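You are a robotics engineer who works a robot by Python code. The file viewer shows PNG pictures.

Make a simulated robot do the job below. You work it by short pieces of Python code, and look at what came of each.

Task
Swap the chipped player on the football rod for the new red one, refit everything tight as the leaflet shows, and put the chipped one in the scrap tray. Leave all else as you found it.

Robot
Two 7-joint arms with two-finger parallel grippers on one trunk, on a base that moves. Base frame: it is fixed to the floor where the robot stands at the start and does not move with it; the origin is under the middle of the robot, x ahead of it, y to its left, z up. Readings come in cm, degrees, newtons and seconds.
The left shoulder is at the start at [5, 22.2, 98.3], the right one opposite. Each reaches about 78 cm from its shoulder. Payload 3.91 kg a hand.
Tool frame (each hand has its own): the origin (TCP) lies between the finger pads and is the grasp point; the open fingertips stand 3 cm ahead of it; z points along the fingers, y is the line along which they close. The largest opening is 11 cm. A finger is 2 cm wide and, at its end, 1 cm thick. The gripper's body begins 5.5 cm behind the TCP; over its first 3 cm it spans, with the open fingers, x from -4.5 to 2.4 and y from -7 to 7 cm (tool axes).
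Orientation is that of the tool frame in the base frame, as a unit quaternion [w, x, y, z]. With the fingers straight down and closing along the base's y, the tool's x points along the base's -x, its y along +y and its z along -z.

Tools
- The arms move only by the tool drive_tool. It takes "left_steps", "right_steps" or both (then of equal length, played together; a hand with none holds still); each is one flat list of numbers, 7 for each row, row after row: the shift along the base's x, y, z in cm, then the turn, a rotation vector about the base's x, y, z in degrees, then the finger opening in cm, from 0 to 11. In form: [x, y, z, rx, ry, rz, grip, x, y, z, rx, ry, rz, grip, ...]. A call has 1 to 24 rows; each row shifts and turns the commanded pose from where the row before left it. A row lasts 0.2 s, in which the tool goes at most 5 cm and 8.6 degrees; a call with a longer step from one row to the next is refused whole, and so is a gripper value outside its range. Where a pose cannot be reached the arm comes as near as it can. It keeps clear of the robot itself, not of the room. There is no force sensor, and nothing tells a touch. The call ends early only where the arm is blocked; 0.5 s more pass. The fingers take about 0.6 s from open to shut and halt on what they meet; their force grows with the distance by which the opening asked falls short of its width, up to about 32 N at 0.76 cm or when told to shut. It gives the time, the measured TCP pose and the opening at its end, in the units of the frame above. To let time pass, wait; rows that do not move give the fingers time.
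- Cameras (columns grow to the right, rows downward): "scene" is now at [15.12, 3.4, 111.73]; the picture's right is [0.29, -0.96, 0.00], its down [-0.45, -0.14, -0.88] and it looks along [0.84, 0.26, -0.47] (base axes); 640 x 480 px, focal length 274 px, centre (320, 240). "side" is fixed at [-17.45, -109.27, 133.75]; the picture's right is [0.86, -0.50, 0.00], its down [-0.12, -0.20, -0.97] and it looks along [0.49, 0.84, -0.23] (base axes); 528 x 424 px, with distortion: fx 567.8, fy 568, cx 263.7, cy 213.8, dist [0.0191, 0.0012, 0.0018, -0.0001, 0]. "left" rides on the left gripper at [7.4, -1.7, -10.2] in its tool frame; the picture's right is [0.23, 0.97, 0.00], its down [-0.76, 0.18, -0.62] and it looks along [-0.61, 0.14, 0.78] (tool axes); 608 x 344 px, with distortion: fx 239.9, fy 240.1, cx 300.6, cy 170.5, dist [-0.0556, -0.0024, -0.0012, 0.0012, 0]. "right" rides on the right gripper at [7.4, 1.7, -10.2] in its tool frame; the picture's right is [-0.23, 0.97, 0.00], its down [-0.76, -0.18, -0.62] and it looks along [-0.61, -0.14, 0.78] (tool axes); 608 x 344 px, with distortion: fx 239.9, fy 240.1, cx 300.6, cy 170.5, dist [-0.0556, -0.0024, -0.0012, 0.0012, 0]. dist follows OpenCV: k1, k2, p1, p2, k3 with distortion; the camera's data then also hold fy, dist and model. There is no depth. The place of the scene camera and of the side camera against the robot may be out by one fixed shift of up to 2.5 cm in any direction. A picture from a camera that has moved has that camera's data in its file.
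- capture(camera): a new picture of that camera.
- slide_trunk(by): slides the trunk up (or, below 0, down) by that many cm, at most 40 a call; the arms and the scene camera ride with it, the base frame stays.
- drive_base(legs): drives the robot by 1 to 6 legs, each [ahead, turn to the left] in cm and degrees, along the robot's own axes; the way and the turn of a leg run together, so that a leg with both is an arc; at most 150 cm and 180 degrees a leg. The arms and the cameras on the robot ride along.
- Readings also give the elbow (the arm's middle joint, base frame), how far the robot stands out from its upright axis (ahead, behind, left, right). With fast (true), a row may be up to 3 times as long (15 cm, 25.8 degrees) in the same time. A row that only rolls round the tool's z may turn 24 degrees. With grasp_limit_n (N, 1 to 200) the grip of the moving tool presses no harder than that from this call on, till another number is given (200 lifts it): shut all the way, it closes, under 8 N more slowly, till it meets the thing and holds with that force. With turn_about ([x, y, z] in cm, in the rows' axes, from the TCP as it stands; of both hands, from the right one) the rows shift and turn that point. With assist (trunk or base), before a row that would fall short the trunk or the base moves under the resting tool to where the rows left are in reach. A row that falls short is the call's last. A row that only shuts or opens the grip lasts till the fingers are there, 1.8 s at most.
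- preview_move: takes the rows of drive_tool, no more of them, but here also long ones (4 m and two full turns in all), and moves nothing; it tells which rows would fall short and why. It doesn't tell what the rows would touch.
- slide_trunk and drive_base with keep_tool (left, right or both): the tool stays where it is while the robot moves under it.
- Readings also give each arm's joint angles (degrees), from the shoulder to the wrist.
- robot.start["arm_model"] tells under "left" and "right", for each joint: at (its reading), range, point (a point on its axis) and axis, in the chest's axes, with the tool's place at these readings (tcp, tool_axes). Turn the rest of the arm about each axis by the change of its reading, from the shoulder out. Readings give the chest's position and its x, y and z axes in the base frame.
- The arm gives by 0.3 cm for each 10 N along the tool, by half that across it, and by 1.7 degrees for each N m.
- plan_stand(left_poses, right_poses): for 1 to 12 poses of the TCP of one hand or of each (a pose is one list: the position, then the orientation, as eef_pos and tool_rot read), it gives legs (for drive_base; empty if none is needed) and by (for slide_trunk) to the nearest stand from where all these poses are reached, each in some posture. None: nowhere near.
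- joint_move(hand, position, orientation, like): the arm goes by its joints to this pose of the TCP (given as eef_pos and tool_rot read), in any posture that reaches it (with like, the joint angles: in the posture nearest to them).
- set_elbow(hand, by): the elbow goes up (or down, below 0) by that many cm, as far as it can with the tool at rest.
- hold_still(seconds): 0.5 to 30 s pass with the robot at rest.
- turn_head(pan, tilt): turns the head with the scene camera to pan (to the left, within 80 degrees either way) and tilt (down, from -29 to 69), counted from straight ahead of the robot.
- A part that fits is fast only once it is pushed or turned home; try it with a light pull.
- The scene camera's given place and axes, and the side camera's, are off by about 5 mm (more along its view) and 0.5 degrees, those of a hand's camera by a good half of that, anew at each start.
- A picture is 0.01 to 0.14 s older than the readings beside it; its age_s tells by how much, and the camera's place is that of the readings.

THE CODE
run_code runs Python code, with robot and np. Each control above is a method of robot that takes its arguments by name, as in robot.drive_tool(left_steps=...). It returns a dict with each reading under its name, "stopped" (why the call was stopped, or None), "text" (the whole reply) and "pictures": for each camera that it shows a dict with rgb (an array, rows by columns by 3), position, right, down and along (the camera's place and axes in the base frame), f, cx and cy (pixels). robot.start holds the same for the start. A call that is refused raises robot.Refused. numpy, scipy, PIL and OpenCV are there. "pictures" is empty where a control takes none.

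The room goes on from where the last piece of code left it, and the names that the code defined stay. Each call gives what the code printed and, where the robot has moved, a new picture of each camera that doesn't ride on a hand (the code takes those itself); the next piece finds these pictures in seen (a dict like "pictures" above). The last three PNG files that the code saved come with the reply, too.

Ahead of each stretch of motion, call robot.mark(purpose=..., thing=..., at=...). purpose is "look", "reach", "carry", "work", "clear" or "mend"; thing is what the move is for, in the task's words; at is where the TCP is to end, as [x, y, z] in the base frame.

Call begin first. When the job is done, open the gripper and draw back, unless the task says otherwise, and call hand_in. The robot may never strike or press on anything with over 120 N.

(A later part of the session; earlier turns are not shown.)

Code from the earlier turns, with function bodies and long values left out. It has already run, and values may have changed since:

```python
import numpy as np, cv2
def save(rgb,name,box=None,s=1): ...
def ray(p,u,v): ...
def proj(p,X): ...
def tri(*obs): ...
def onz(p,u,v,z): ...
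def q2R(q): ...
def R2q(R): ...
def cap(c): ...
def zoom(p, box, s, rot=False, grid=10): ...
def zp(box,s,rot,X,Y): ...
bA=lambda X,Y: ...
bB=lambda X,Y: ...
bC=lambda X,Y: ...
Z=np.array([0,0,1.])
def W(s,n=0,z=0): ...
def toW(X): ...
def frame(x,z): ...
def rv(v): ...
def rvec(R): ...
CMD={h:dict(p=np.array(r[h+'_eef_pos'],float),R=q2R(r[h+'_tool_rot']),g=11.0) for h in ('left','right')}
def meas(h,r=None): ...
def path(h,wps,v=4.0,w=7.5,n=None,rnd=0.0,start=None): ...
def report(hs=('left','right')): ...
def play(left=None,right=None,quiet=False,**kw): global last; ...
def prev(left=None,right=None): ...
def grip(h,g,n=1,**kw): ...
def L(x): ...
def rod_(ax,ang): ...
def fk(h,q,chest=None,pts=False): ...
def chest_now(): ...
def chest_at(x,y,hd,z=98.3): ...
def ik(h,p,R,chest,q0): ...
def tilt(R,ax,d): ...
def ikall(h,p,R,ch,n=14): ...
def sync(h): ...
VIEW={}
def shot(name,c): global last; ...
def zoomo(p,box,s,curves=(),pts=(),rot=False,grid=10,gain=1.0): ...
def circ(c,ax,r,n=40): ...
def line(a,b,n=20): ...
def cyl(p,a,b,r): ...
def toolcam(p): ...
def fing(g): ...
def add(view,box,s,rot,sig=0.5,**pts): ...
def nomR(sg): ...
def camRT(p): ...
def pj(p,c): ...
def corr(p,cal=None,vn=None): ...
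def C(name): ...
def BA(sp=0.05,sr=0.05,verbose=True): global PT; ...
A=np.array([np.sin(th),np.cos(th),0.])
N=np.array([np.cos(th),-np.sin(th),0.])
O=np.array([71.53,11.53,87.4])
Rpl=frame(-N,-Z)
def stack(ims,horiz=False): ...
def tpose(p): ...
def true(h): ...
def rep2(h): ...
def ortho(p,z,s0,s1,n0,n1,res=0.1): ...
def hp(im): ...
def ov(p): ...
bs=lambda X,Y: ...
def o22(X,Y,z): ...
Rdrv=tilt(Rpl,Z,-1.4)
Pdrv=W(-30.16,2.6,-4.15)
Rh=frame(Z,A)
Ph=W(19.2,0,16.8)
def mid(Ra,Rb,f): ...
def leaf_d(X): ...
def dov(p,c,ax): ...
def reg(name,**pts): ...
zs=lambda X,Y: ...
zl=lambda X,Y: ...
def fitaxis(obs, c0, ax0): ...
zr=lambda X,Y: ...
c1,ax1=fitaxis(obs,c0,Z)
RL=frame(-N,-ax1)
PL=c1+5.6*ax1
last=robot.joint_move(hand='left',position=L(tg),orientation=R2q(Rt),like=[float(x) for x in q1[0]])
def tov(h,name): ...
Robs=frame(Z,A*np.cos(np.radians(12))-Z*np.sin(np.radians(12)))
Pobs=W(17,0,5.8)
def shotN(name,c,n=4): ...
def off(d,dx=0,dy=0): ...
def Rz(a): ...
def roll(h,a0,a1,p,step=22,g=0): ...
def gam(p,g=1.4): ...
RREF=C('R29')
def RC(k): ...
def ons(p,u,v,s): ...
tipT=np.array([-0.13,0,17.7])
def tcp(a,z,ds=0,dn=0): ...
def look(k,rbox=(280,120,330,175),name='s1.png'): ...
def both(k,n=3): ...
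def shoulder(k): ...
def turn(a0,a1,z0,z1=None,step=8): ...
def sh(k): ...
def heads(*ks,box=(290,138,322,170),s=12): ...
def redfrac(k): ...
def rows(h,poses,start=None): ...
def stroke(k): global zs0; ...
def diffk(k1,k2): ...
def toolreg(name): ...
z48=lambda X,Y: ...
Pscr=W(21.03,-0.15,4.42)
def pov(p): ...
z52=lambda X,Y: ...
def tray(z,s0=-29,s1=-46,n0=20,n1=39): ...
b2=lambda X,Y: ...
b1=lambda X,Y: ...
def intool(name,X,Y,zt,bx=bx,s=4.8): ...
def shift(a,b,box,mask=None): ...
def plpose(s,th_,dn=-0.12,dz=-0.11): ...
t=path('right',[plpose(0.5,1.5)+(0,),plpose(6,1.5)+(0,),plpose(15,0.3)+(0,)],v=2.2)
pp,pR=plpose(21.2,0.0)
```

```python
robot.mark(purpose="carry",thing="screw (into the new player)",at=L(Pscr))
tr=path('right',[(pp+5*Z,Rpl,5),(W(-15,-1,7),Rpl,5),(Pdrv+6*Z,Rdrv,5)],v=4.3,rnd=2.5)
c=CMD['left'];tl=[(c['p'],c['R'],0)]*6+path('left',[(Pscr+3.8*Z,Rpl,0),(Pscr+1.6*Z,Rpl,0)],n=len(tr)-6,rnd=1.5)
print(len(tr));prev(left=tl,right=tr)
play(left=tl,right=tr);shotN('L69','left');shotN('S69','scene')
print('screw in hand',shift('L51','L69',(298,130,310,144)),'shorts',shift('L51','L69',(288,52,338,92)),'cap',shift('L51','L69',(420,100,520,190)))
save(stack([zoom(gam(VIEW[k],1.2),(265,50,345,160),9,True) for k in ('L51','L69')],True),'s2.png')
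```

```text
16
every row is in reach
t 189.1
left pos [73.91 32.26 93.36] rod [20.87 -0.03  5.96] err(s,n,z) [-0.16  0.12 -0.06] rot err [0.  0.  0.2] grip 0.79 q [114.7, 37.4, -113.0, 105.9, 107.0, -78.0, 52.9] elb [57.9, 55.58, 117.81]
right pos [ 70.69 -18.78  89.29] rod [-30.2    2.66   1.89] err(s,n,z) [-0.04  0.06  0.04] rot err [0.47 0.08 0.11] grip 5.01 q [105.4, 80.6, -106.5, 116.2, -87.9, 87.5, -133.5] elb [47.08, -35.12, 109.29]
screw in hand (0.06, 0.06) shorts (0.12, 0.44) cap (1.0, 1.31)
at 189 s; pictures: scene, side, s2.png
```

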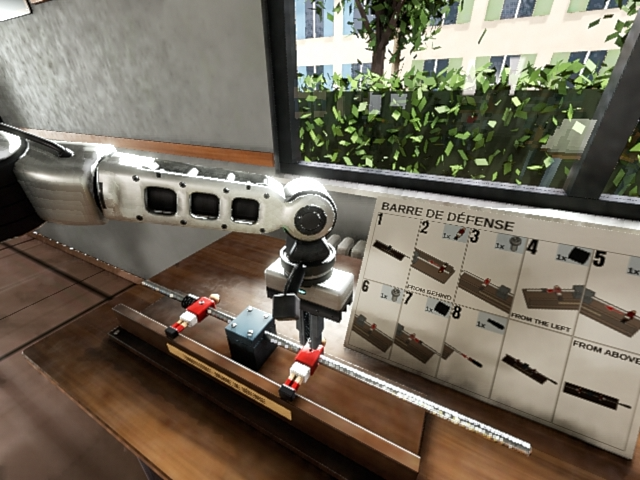

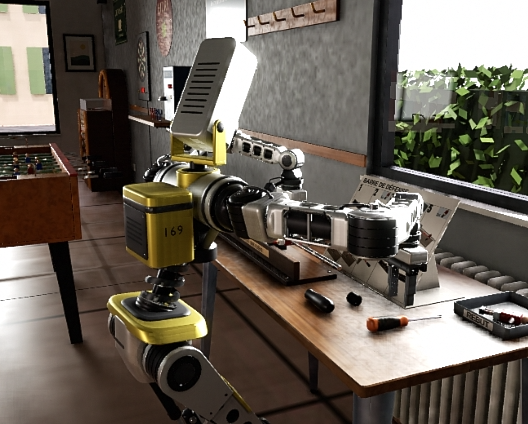

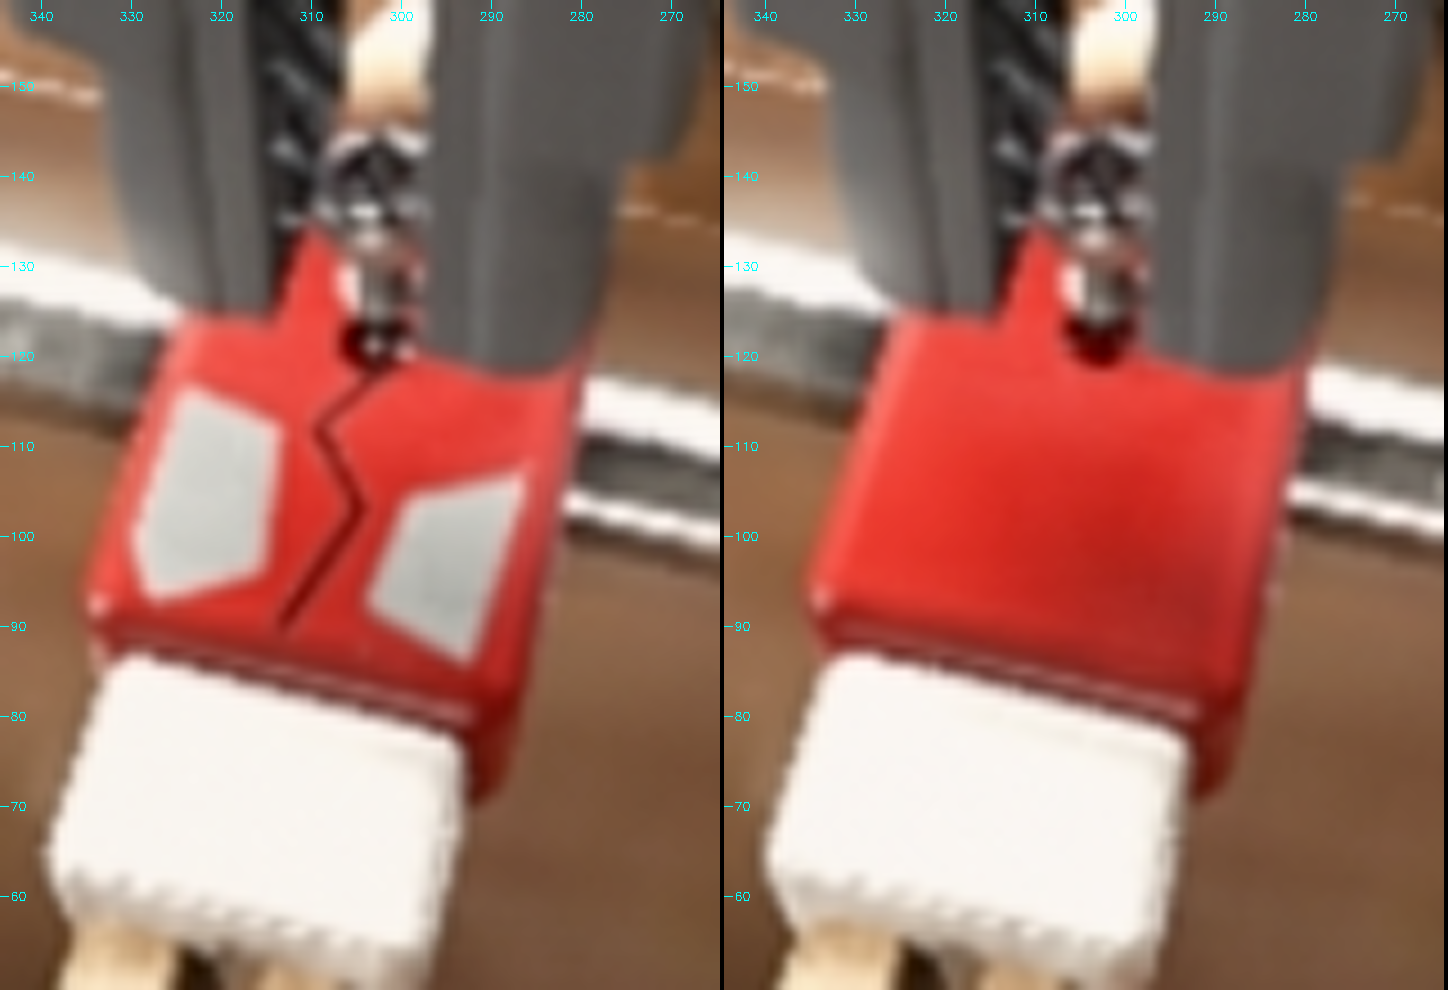

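```python
play(left=[(Pscr+d*Z,Rpl,0) for d in (1.3,1.0,0.8,0.6,0.45)]);shotN('L70','left')
print('screw in hand',shift('L51','L70',(298,132,310,144)))
save(stack([zoom(gam(VIEW[k],1.2),(280,100,330,160),10,True) for k in ('L69','L70','L50')],True),'s2.png')
```

```text
t 190.3
left pos [73.91 32.3  92.37] rod [20.91 -0.03  4.97] err(s,n,z) [-0.12  0.12  0.1 ] rot err [0.  0.  0.2] grip 0.79 q [113.5, 37.4, -113.6, 106.0, 105.8, -76.9, 53.2] elb [58.1, 55.88, 117.4]
screw in hand (-0.31, 0.12)
at 190 s; pictures: scene, side, s2.png
```

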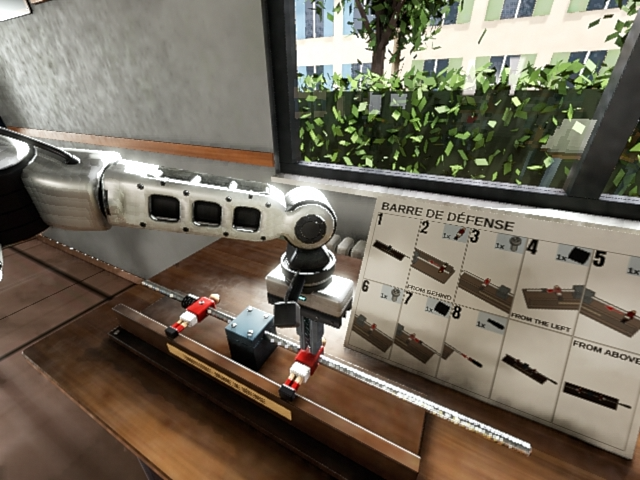

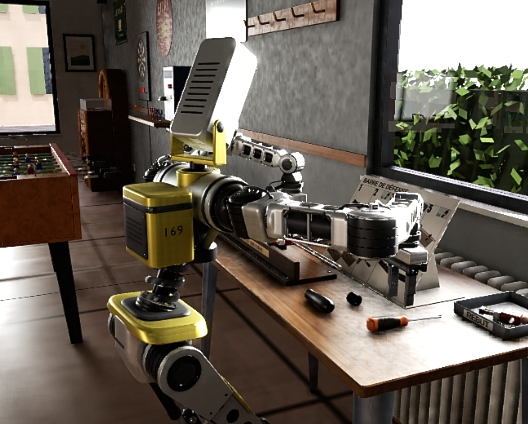

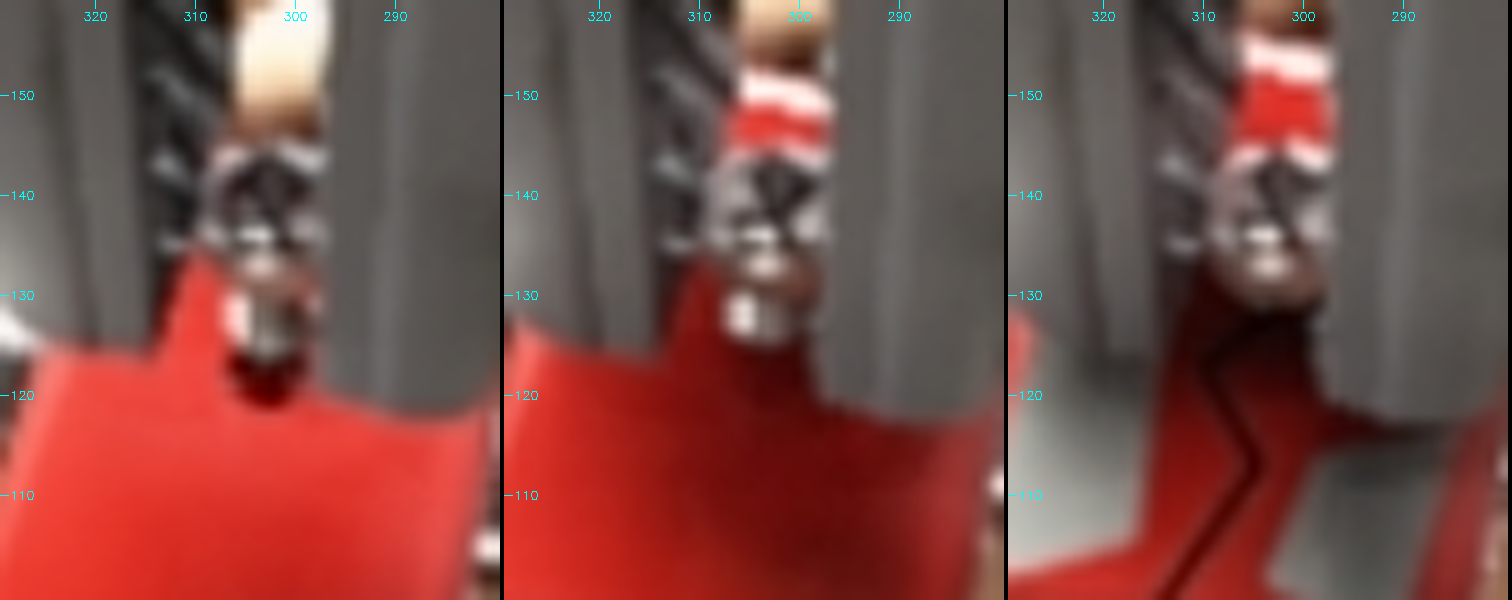

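```python
play(left=[(Pscr+d*Z,Rpl,0) for d in (0.3,0.15,0.05,-0.03)]);shotN('L71','left')
print('screw in hand',shift('L50','L71',(298,132,310,144)),'shorts',shift('L50','L71',(288,60,342,100)),'cap',shift('L50','L71',(430,110,530,200)))
save(stack([zoom(gam(VIEW[k],1.2),(275,80,345,165),9,True) for k in ('L71','L50')],True),'s2.png')
```

```text
t 191.2
left pos [74.01 32.3  91.82] rod [20.92  0.07  4.42] err(s,n,z) [-0.11  0.22  0.03] rot err [ 0.11 -0.01  0.2 ] grip 0.79 q [113.0, 37.2, -113.8, 106.0, 105.2, -76.5, 53.5] elb [58.02, 55.64, 117.08]
screw in hand (-0.31, 0.25) shorts (-0.31, 0.06) cap (-1.0, 0.19)
at 191 s; pictures: scene, side, s2.png
```

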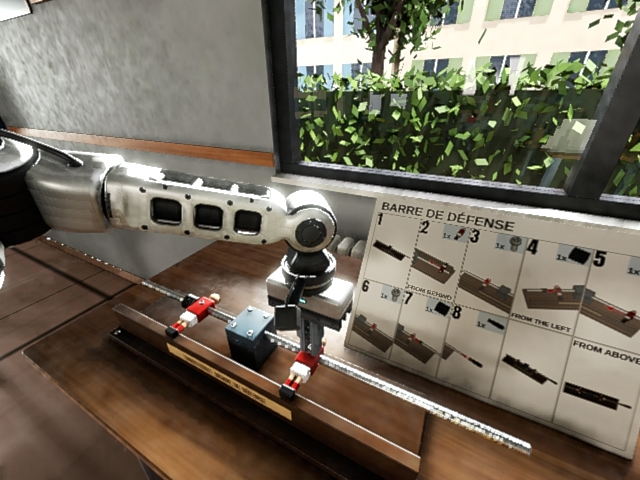

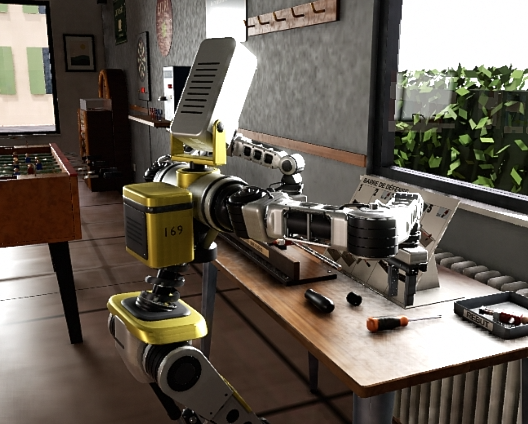

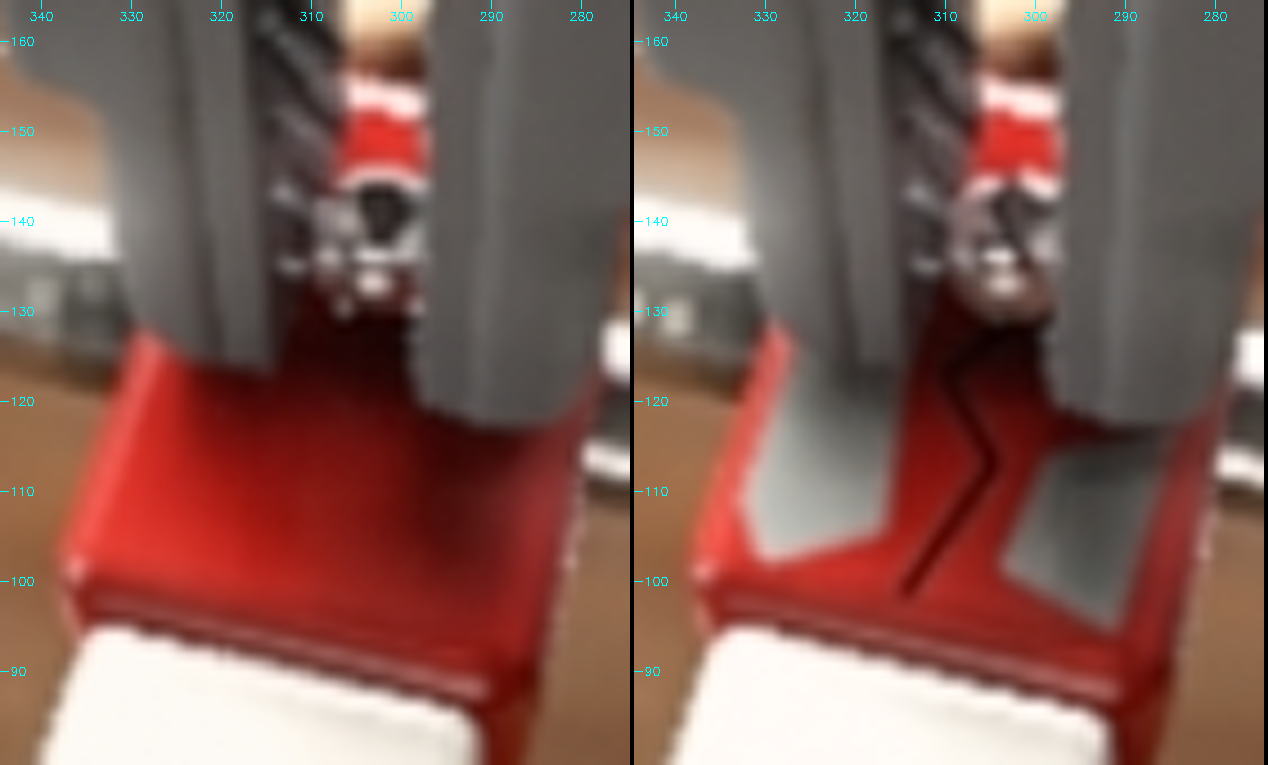

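```python
c=CMD['left']
robot.mark(purpose="clear",thing="screw",at=L(Pscr+3.6*Z))
play(left=[(c['p'],c['R'],g) for g in (0.9,1.3,2.0)],quiet=True);shotN('L72','left')
robot.mark(purpose="reach",thing="screwdriver",at=L(Pdrv))
play(left=path('left',[(W(21.1,-0.15,8.0),Rpl,2.6)],n=5),right=path('right',[(Pdrv,Rdrv,4.6)],n=5),grasp_limit_n=200)
shotN('L73','left');shotN('R73','right')
save(stack([zoom(gam(VIEW['L49'],1.2),(275,100,330,165),7,True),zoom(gam(VIEW['L72'],1.2),(275,100,330,165),7,True),zoom(gam(VIEW['L48'],1.2),(275,75,330,140),7,True),zoom(gam(VIEW['L73'],1.2),(275,75,330,140),7,True)],True),'s2.png')
save(stack([VIEW[k]['rgb'][:230,150:450] for k in ('R23','R73')],True),'s1.png',s=2)
print('driver',shift('R23','R73',(235,2,290,45)),shift('R23','R73',(275,140,325,180)))
```

```text
t 193.7
left pos [73.97 32.28 95.49] rod [20.89  0.03  8.09] err(s,n,z) [-0.21  0.18  0.09] rot err [ 0.11 -0.01  0.31] grip 2.6 q [116.2, 37.4, -111.8, 105.1, 108.7, -80.2, 52.4] elb [57.53, 55.57, 118.48]
right pos [ 70.72 -18.8   83.17] rod [-30.22   2.69  -4.23] err(s,n,z) [-0.06  0.09 -0.08] rot err [0.59 0.19 0.11] grip 4.72 q [97.2, 79.6, -110.5, 115.0, -94.1, 77.1, -133.0] elb [47.6, -35.0, 108.78]
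driver (1.69, 0.25) (1.06, 1.06)
at 194 s; pictures: scene, side, s2.png, s1.png
```

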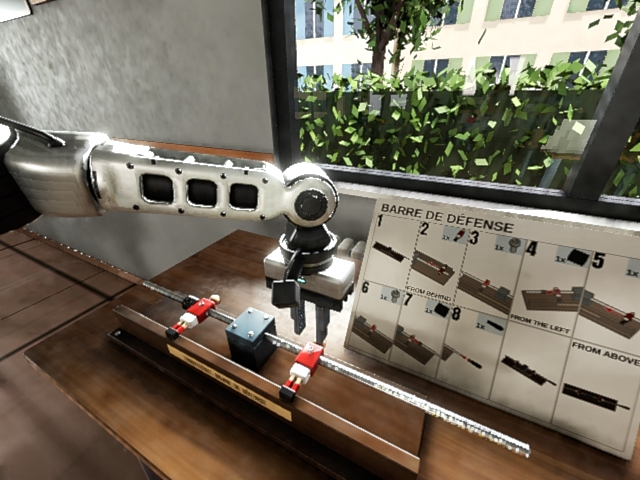

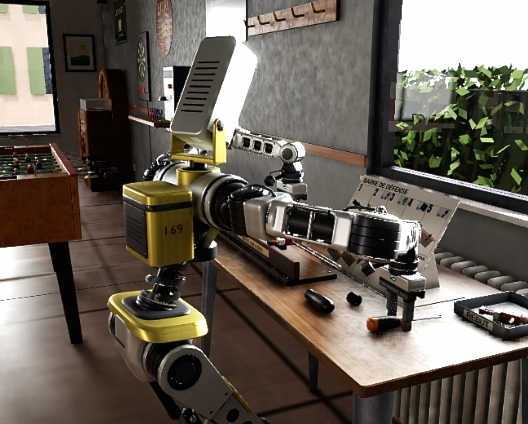

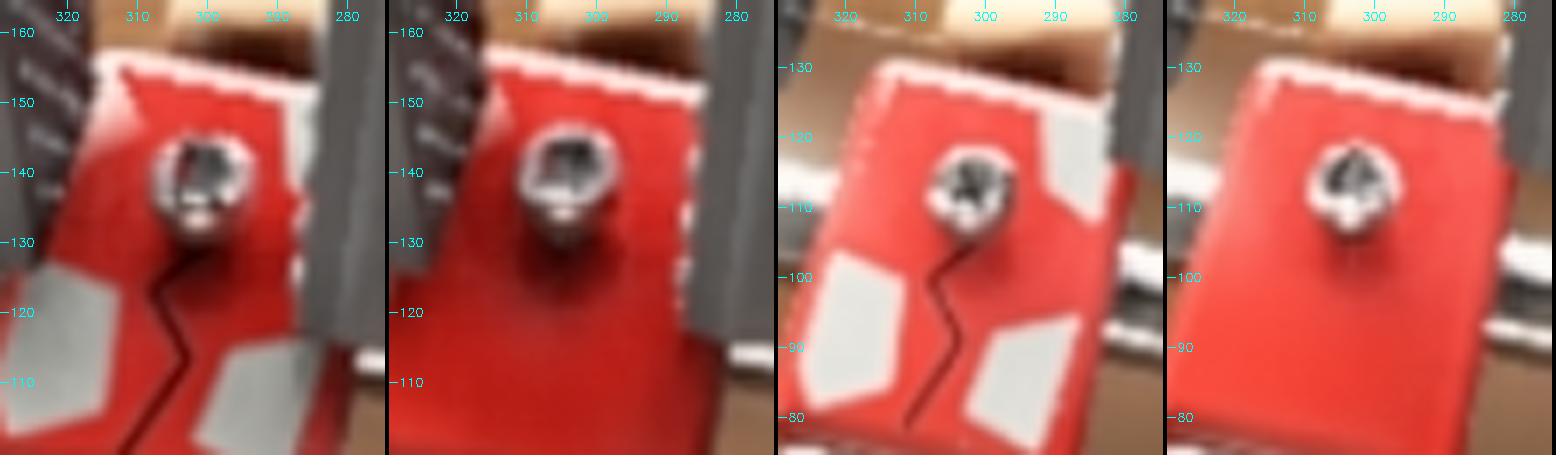

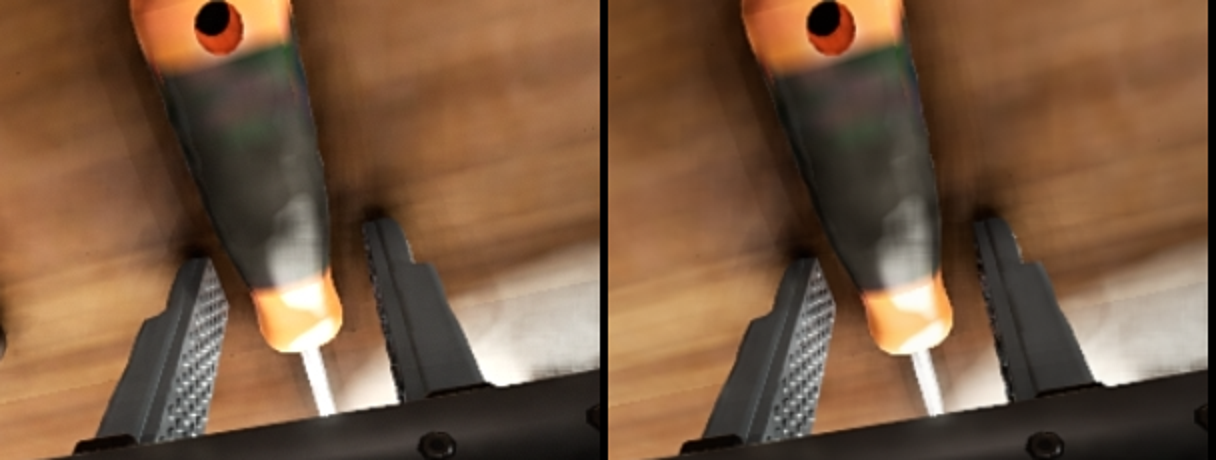

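```python
grip('right',0);shot('R74','right')
robot.mark(purpose="carry",thing="screwdriver (stand it upright over the screw)",at=L(Ph))
tr=path('right',[(W(-30,1,4),Rdrv,0),(W(-17,-3,14),mid(Rdrv,Rh,0.45),0),(W(5,-2,17.5),mid(Rdrv,Rh,0.88),0),(Ph,Rh,0)],v=4,rnd=3)
tl=path('left',[(c1+13.4*ax1,RL,5.0)],n=12)
prev(left=tl+[tl[-1]]*(len(tr)-12),right=tr)
play(left=tl,right=tr)
shotN('R75','right');shotN('S75','scene');shotN('L75','left')
print('driver in right hand',shift('R25','R75',(235,2,290,45)),shift('R25','R75',(280,140,318,178)))
save(stack([zoom(VIEW[k],(270,160,350,365),5) for k in ('S25','S75')]+[zoom(VIEW['L75'],(240,30,360,200),5,True)],True),'s1.png')
```

```text
t 194.7
right pos [ 70.73 -18.79  83.19] rod [-30.21   2.7   -4.21] err(s,n,z) [-0.05  0.1  -0.06] rot err [0.58 0.07 0.11] grip 2.68 q [97.2, 79.7, -110.5, 115.0, -94.1, 77.1, -133.0] elb [47.69, -35.01, 108.61]
every row is in reach
t 199.6
left pos [ 73.97  31.48 117.6 ] rod [20.1   0.12 30.2 ] err(s,n,z) [-0.16  0.04  0.02] rot err [-0.22  0.3   0.3 ] grip 5.01 q [134.9, 25.8, -102.8, 77.8, 126.1, -108.9, 42.5] elb [55.33, 50.3, 127.34]
right pos [ 73.6   30.73 104.32] rod [19.31 -0.16 16.92] err(s,n,z) [ 0.11 -0.16  0.12] rot err [ 0.13  0.22 -0.38] grip 2.68 q [82.3, 26.9, -88.9, 108.0, -16.7, -1.6, -80.3] elb [66.34, -16.5, 104.29]
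driver in right hand (-0.81, 1.06) (0.12, 1.06)
at 200 s; pictures: scene, side, s1.png
```

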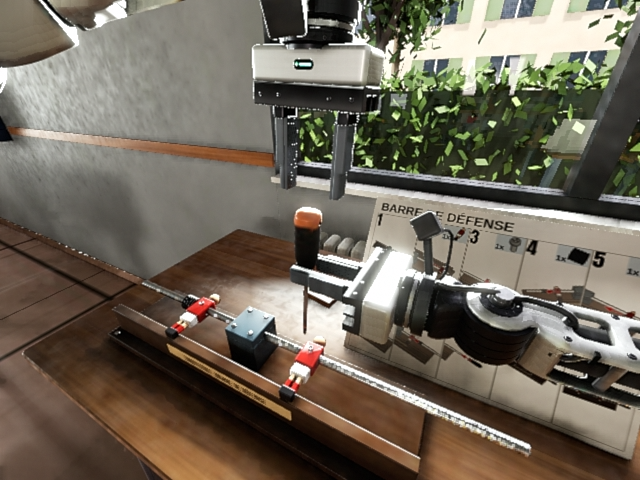

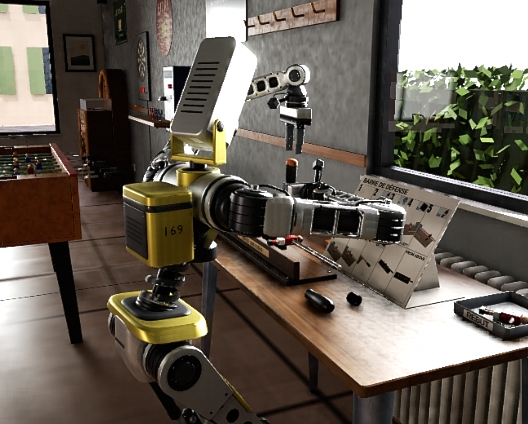

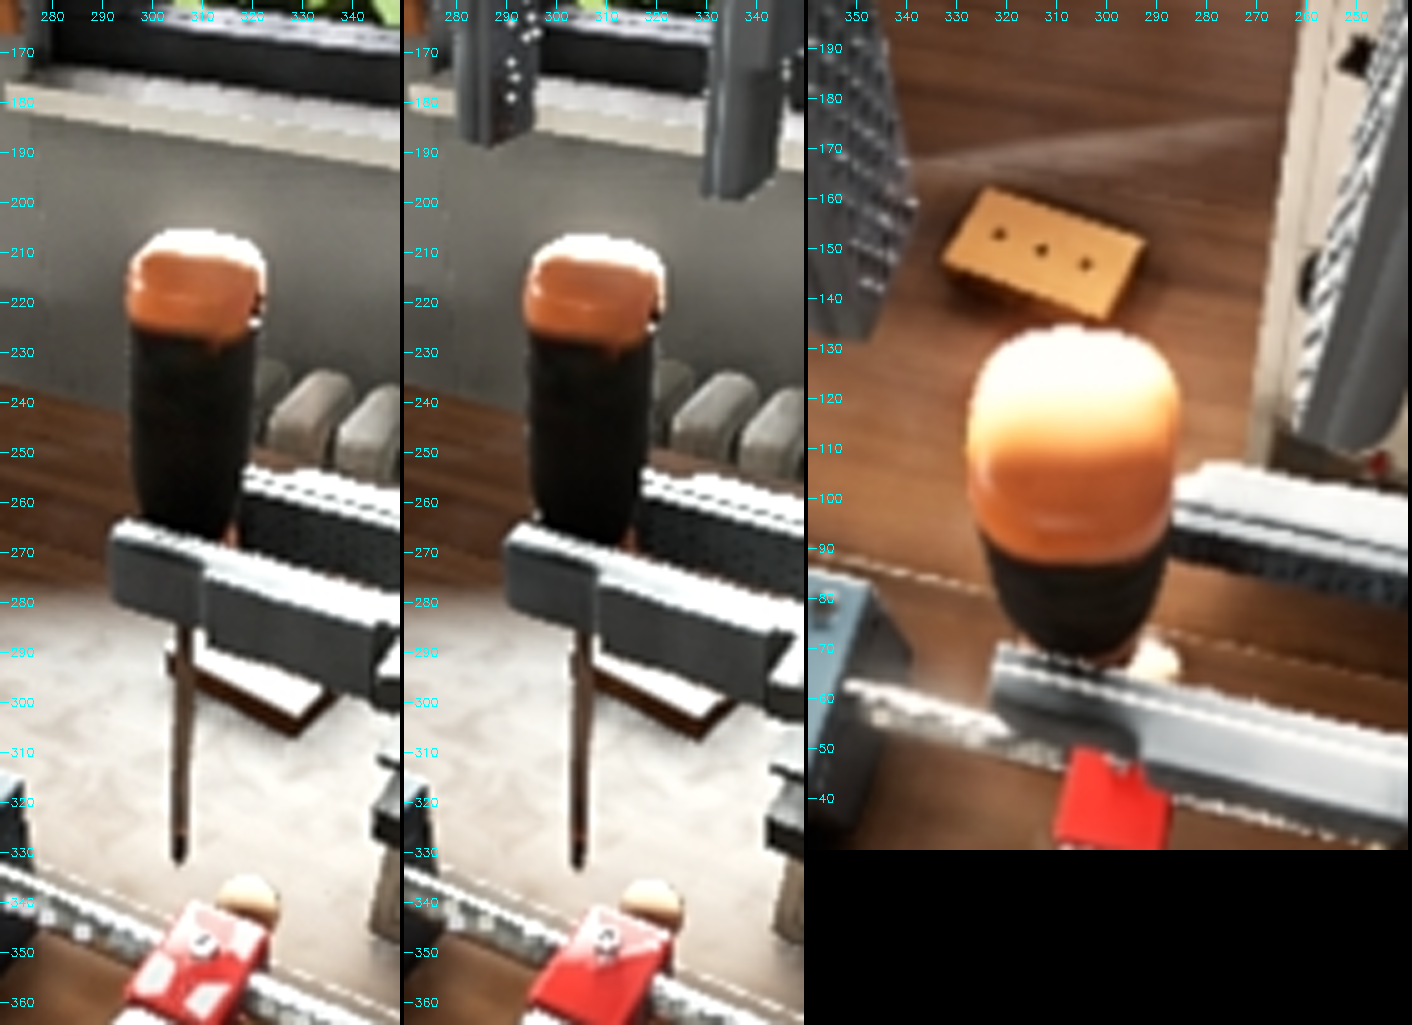

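```python
dL=0.22*A-0.15*N
robot.mark(purpose="reach",thing="screwdriver (left hand takes its butt)",at=L(PL+dL))
play(left=path('left',[(PL+dL,RL,4.2)],v=2.6));shotN('L76','left');shotN('R76','right')
print('butt',shift('L28','L76',(280,148,326,220)),'vs27',shift('L27','L76',(280,148,326,220)),'right finger',shift('L28','L76',(270,75,328,104)))
save(stack([zoom(VIEW[k],(240,60,360,230),4.3,True) for k in ('L27','L28','L76')],True),'s1.png')
```

```text
t 201.5
left pos [ 73.78  32.09 109.85] rod [20.68 -0.14 22.45] err(s,n,z) [-0.26  0.02  0.06] rot err [0.22 0.05 0.06] grip 4.2 q [130.0, 31.7, -105.8, 91.9, 121.6, -98.6, 47.1] elb [55.79, 52.87, 124.78]
butt (1.31, 1.44) vs27 (4.75, -1.75) right finger (2.94, 0.69)
at 201 s; pictures: scene, side, s1.png
```

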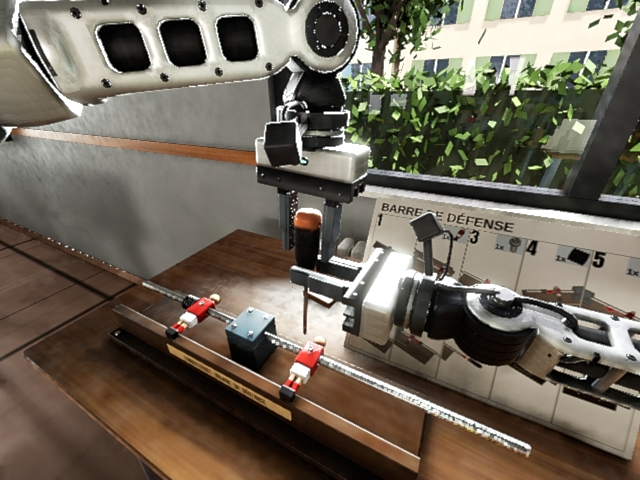

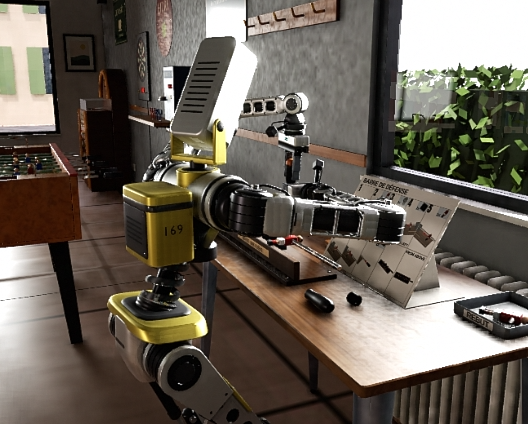

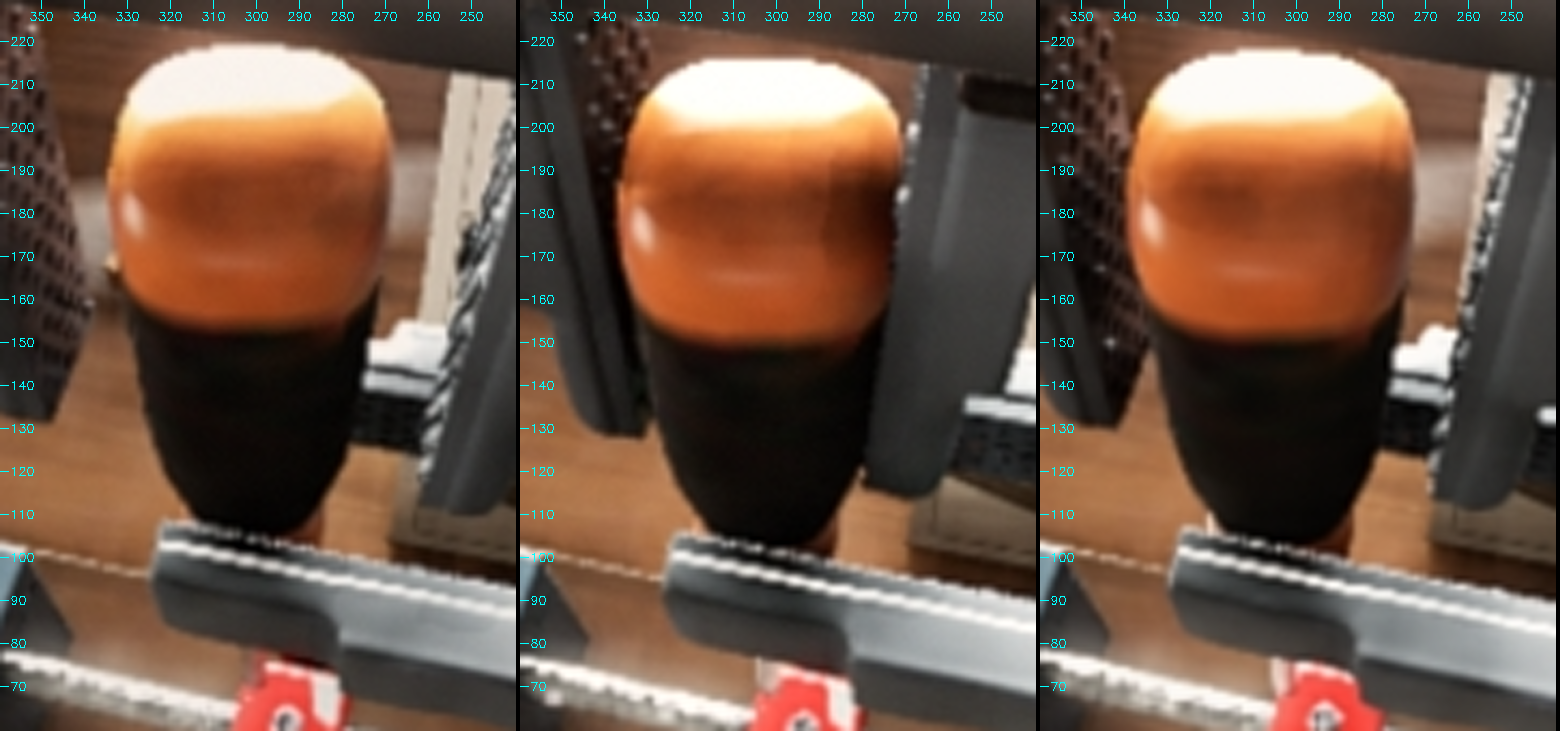

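```python
dL=dL+0.12*A+0.05*N
play(left=[(PL+dL,RL,3.7),(PL+dL,RL,3.4)],quiet=True)
grip('left',0);shotN('L77','left');shotN('R77','right')
print('butt',shift('L28','L77',(280,148,326,220)))
robot.mark(purpose="clear",thing="screwdriver (right hand lets go)",at=L(Pobs))
grip('right',6,quiet=True)
tr=path('right',[(W(16,0,14),Rh,9),(Pobs,Robs,10)],v=2.5,rnd=1.5)
bias=0.22*A-0.13*N
tl=[(CMD['left']['p'],CMD['left']['R'],0)]*2+path('left',[(tcp(0,3.4),Rpl,0)],n=len(tr)-2)
play(left=tl,right=tr)
robot.mark(purpose="reach",thing="screw of the new player (set the bit)",at=L(tcp(115,1.5)))
play(left=turn(0,115,3.4,step=22)+[(tcp(115,z),Rz(115),0) for z in (3.15,2.9)])
both('78',4)
print('view shift',shift('R45','R78',(305,50,335,100)),'driver in left hand',shift('L45','L78',(282,85,322,112)))
save(stack([zoom(gam(VIEW[k],1.3),(280,120,330,175),12) for k in ('R45','R78')],True),'s1.png')
save(stack([zoom(VIEW[k],(278,45,326,100),12,True) for k in ('L45','L78')],True),'s2.png')
```

```text
t 202.5
left pos [ 73.92  32.28 109.65] rod [ 2.089e+01 -2.000e-02  2.225e+01] err(s,n,z) [-0.17  0.09 -0.14] rot err [0.22 0.05 0.18] grip 2.89 q [129.9, 31.8, -105.8, 91.8, 121.5, -98.8, 46.8] elb [55.89, 53.1, 124.75]
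butt (0.0, 0.5)
t 205.6
left pos [ 73.69  32.43 108.56] rod [21.01 -0.26 21.16] err(s,n,z) [-0.19  0.04  0.06] rot err [-0.23  0.01  0.2 ] grip 2.89 q [129.3, 34.9, -106.7, 94.7, 122.1, -94.5, 46.6] elb [55.22, 54.72, 124.01]
right pos [73.46 28.35 93.29] rod [16.93 -0.02  5.89] err(s,n,z) [-0.07 -0.02  0.09] rot err [-0.14 -0.09 -0.35] grip 9.98 q [80.8, 29.0, -100.8, 106.7, -20.8, 0.0, -81.7] elb [65.93, -17.83, 103.87]
t 207.8
left pos [ 74.    32.33 107.92] rod [20.95  0.06 20.52] err(s,n,z) [-0.13  0.18 -0.08] rot err [-0.03  0.16  0.33] grip 2.89 q [142.3, 28.7, -126.6, 94.5, 133.9, -83.5, 153.3] elb [52.75, 51.33, 128.6]
view shift (0.62, 0.12) driver in left hand (0.12, -0.62)
at 208 s; pictures: scene, side, s1.png, s2.png
```

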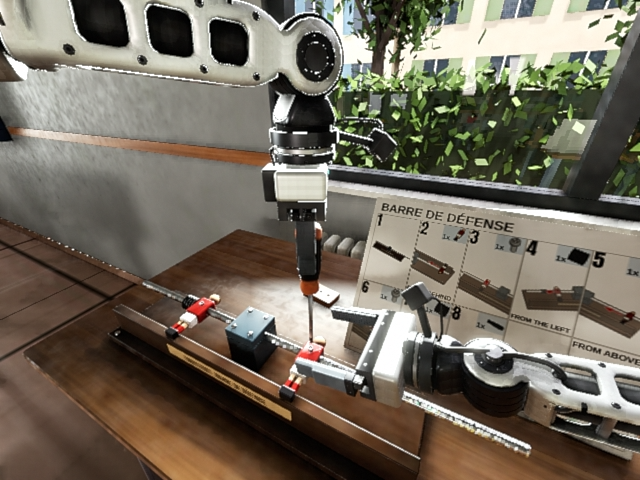

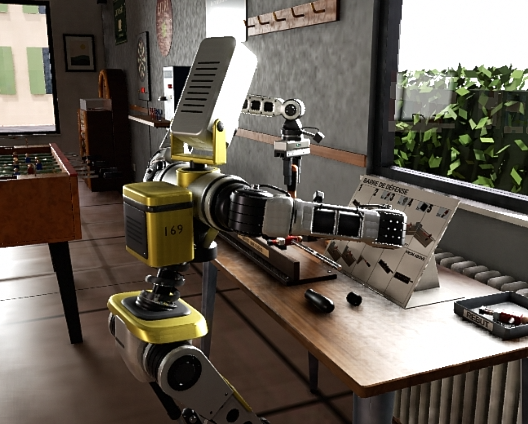

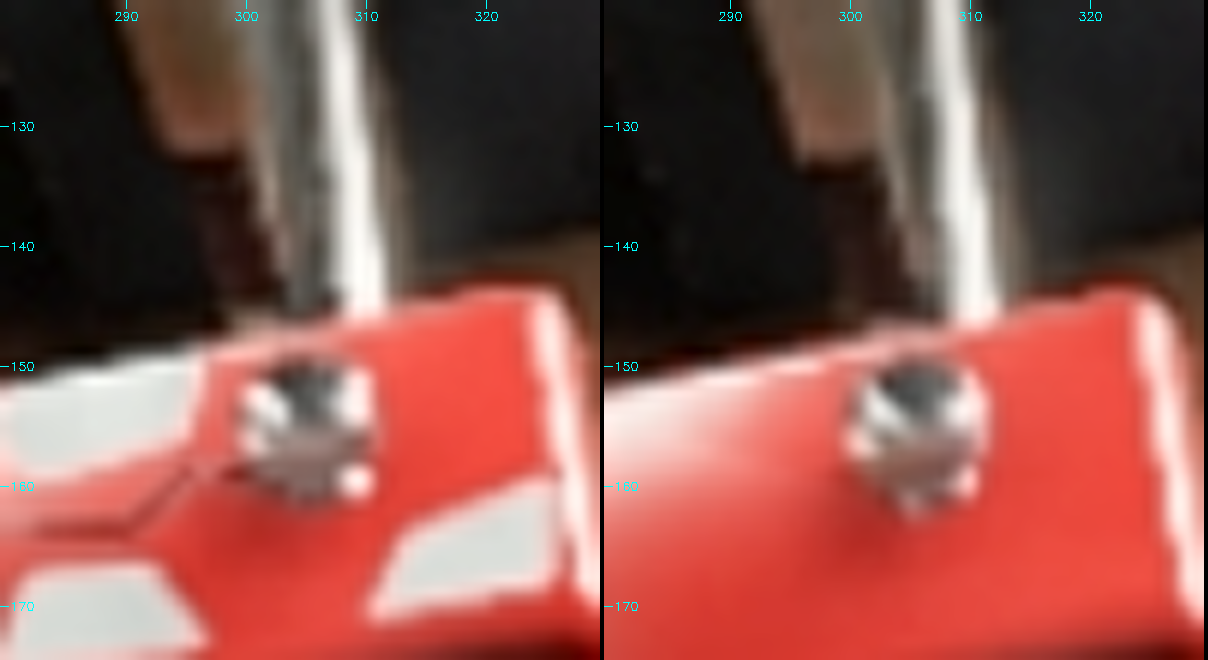

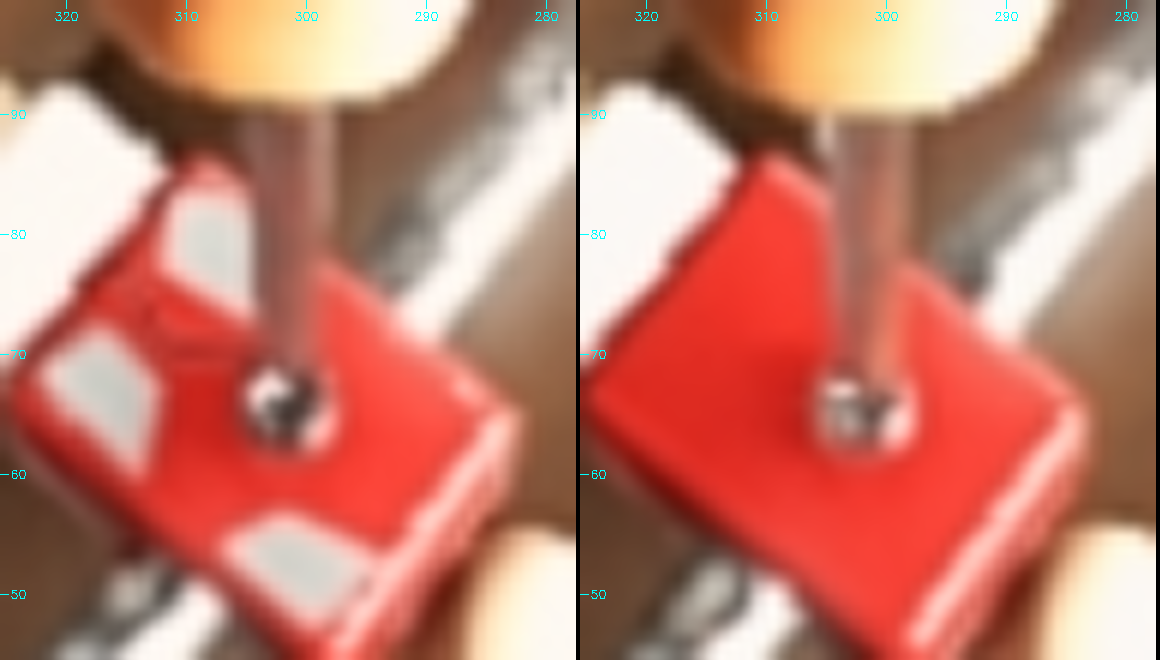

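```python
newT=np.array([0.02,0,17.7]);bias=bias+Rz(115)@(newT-tipT);tipT=newT
RREF=dict(RREF,cx=RREF['cx']+0.62,cy=RREF['cy']+0.12)
zs0=1.6
play(left=[(tcp(115,z),Rz(115),0) for z in (2.5,2.15,1.85,zs0)]);both('79a');print(sh('79a'))
robot.mark(purpose="work",thing="screw of the new player (screw it in)",at=L(tcp(-155,1.2)))
play(left=turn(115,-155,zs0,zs0,step=16));both('79b');print(sh('79b'))
play(left=[(tcp(-155,zs0+d),Rz(-155),0) for d in (0.5,1.0,1.25)]);both('79')
heads('78','79a','79b','79');look('79')
```

```text
t 208.8
left pos [ 73.94  32.35 106.83] rod [ 2.096e+01 -1.000e-02  1.943e+01] err(s,n,z) [-0.12  0.11  0.13] rot err [0.04 0.25 0.17] grip 2.89 q [141.5, 29.0, -126.9, 95.9, 133.0, -82.1, 154.1] elb [52.75, 51.74, 128.07]
2.88
t 212.8
left pos [ 73.98  32.27 106.74] rod [20.88  0.04 19.34] err(s,n,z) [-0.18  0.16  0.04] rot err [0.11 0.02 0.04] grip 2.89 q [113.9, 36.6, -88.6, 96.2, 111.2, -103.2, -102.6] elb [57.75, 55.19, 118.45]
2.9
t 213.6
left pos [ 73.95  32.47 107.84] rod [ 2.108e+01 -1.000e-02  2.044e+01] err(s,n,z) [ 0.02  0.11 -0.11] rot err [ 0.13 -0.09  0.38] grip 2.89 q [114.8, 36.2, -87.9, 94.9, 111.7, -104.6, -102.7] elb [57.76, 54.89, 119.0]
at 214 s; pictures: scene, side, s2.png, s1.png
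```

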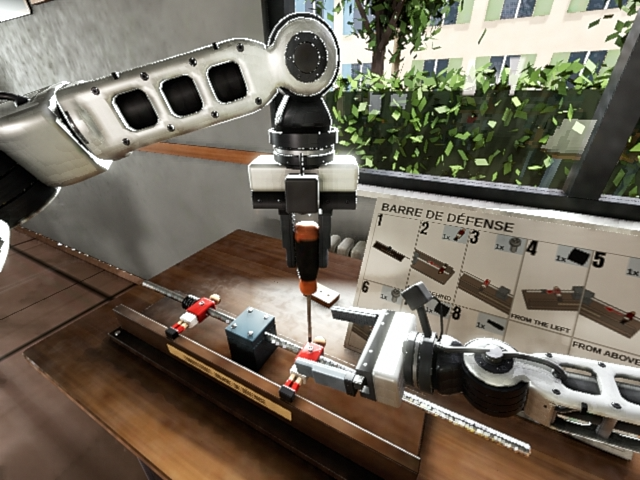

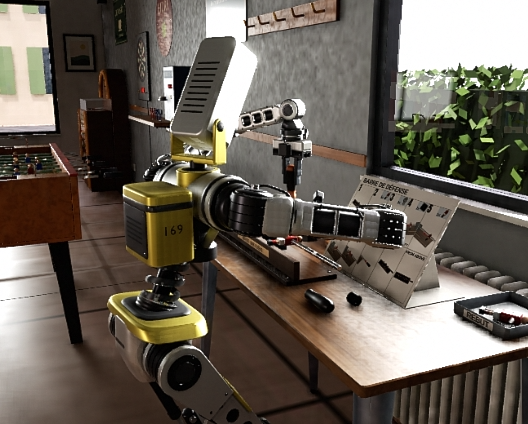

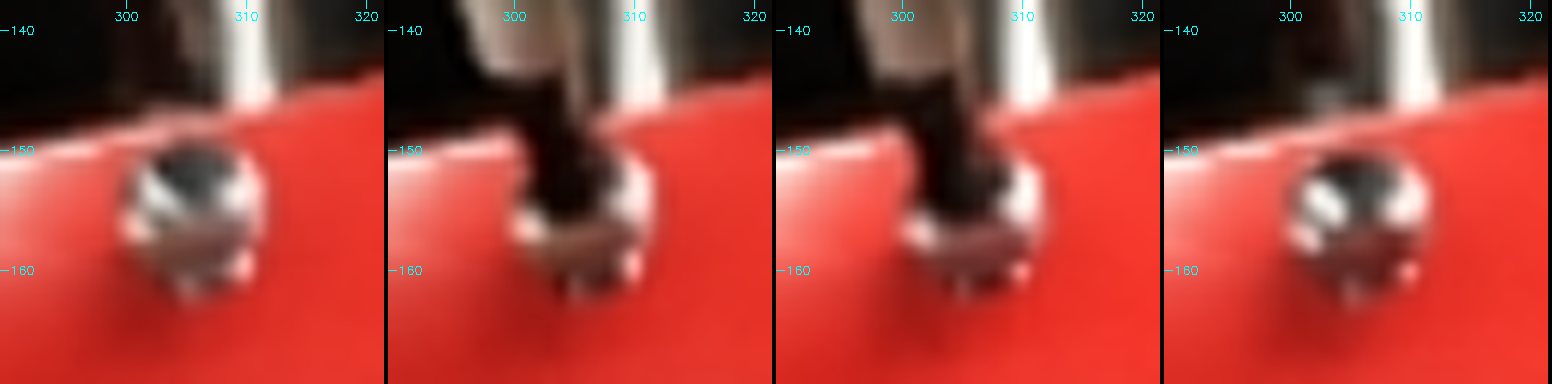

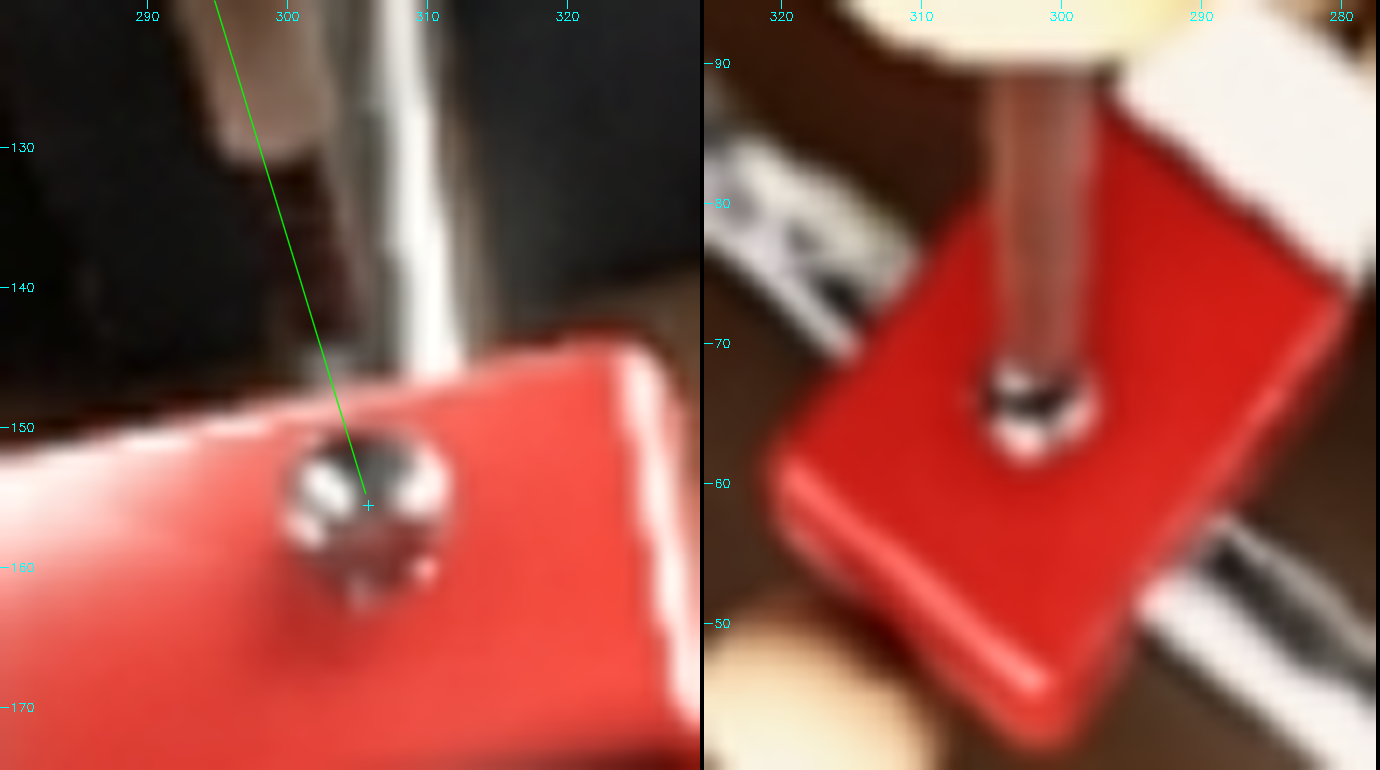

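```python
def zerr():
    p_,R_=meas('left');return round(float(rvec(R_@CMD['left']['R'].T)[2]),2)
def headrow(k):
    im=VIEW['R'+k]['rgb'].astype(float)[144:160,304:308].mean(1);red=im[:,0]-im[:,1];i=np.argmax(red[:9]);j=i+np.argmax(red[i:]<red[i]/2)
    return round(144+j-1+(red[j-1]-red[i]/2)/(red[j-1]-red[j]),1)
def seat(z):
    zl=CMD['left']['p'][2]-17.7-O[2]
    play(left=turn(-155,115,zl,step=22)+[(tcp(115,z+d),Rz(115),0) for d in (0.9,0.55,0.25,0)],quiet=True)
def tight(k):
    global zs0
    seat(zs0);shotN('R'+k+'a','right',2)
    play(left=turn(115,-155,zs0,zs0,step=20),quiet=True);shotN('R'+k+'b','right',2);e=(toW(meas('left')[0])-toW(CMD['left']['p'])).round(2);ze=zerr()
    play(left=[(tcp(-155,zs0+d),Rz(-155),0) for d in (0.5,1.05,1.3)],quiet=True);both(k)
    print(k,'zs0',round(zs0,2),'shoulder',sh(k+'a'),sh(k+'b'),'err seated',e,'torque deg',ze,'lifted',(toW(meas('left')[0])-toW(CMD['left']['p'])).round(2),'head row',headrow(k),'t',last['time_s'])
    zs0-=0.06
print([(k,headrow(k)) for k in ('29','35','38','40','43','45','78','79')])
zs0=1.42
for k in ('80','81','82'): tight(k)
heads('79','80','81','82b','82',s=9);look('82')
```

```text
[('29', np.float64(152.4)), ('35', np.float64(152.6)), ('38', np.float64(152.0)), ('40', np.float64(151.0)), ('43', np.float64(149.9)), ('45', np.float64(149.9)), ('78', np.float64(150.0)), ('79', np.float64(150.8))]
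80 zs0 1.42 shoulder 2.86 2.8 err seated [-0.18  0.05  0.11] torque deg 0.51 lifted [-0.03  0.2  -0.13] head row 150.9 t 221.8
81 zs0 1.36 shoulder 2.82 2.74 err seated [-0.18 -0.01  0.16] torque deg 0.62 lifted [-0.11 -0.01 -0.01] head row 151.8 t 230.1
82 zs0 1.3 shoulder 2.74 2.66 err seated [-0.17  0.08  0.19] torque deg 0.15 lifted [0.   0.03 0.1 ] head row 151.9 t 238.2
at 238 s; pictures: scene, side, s2.png, s1.png
```

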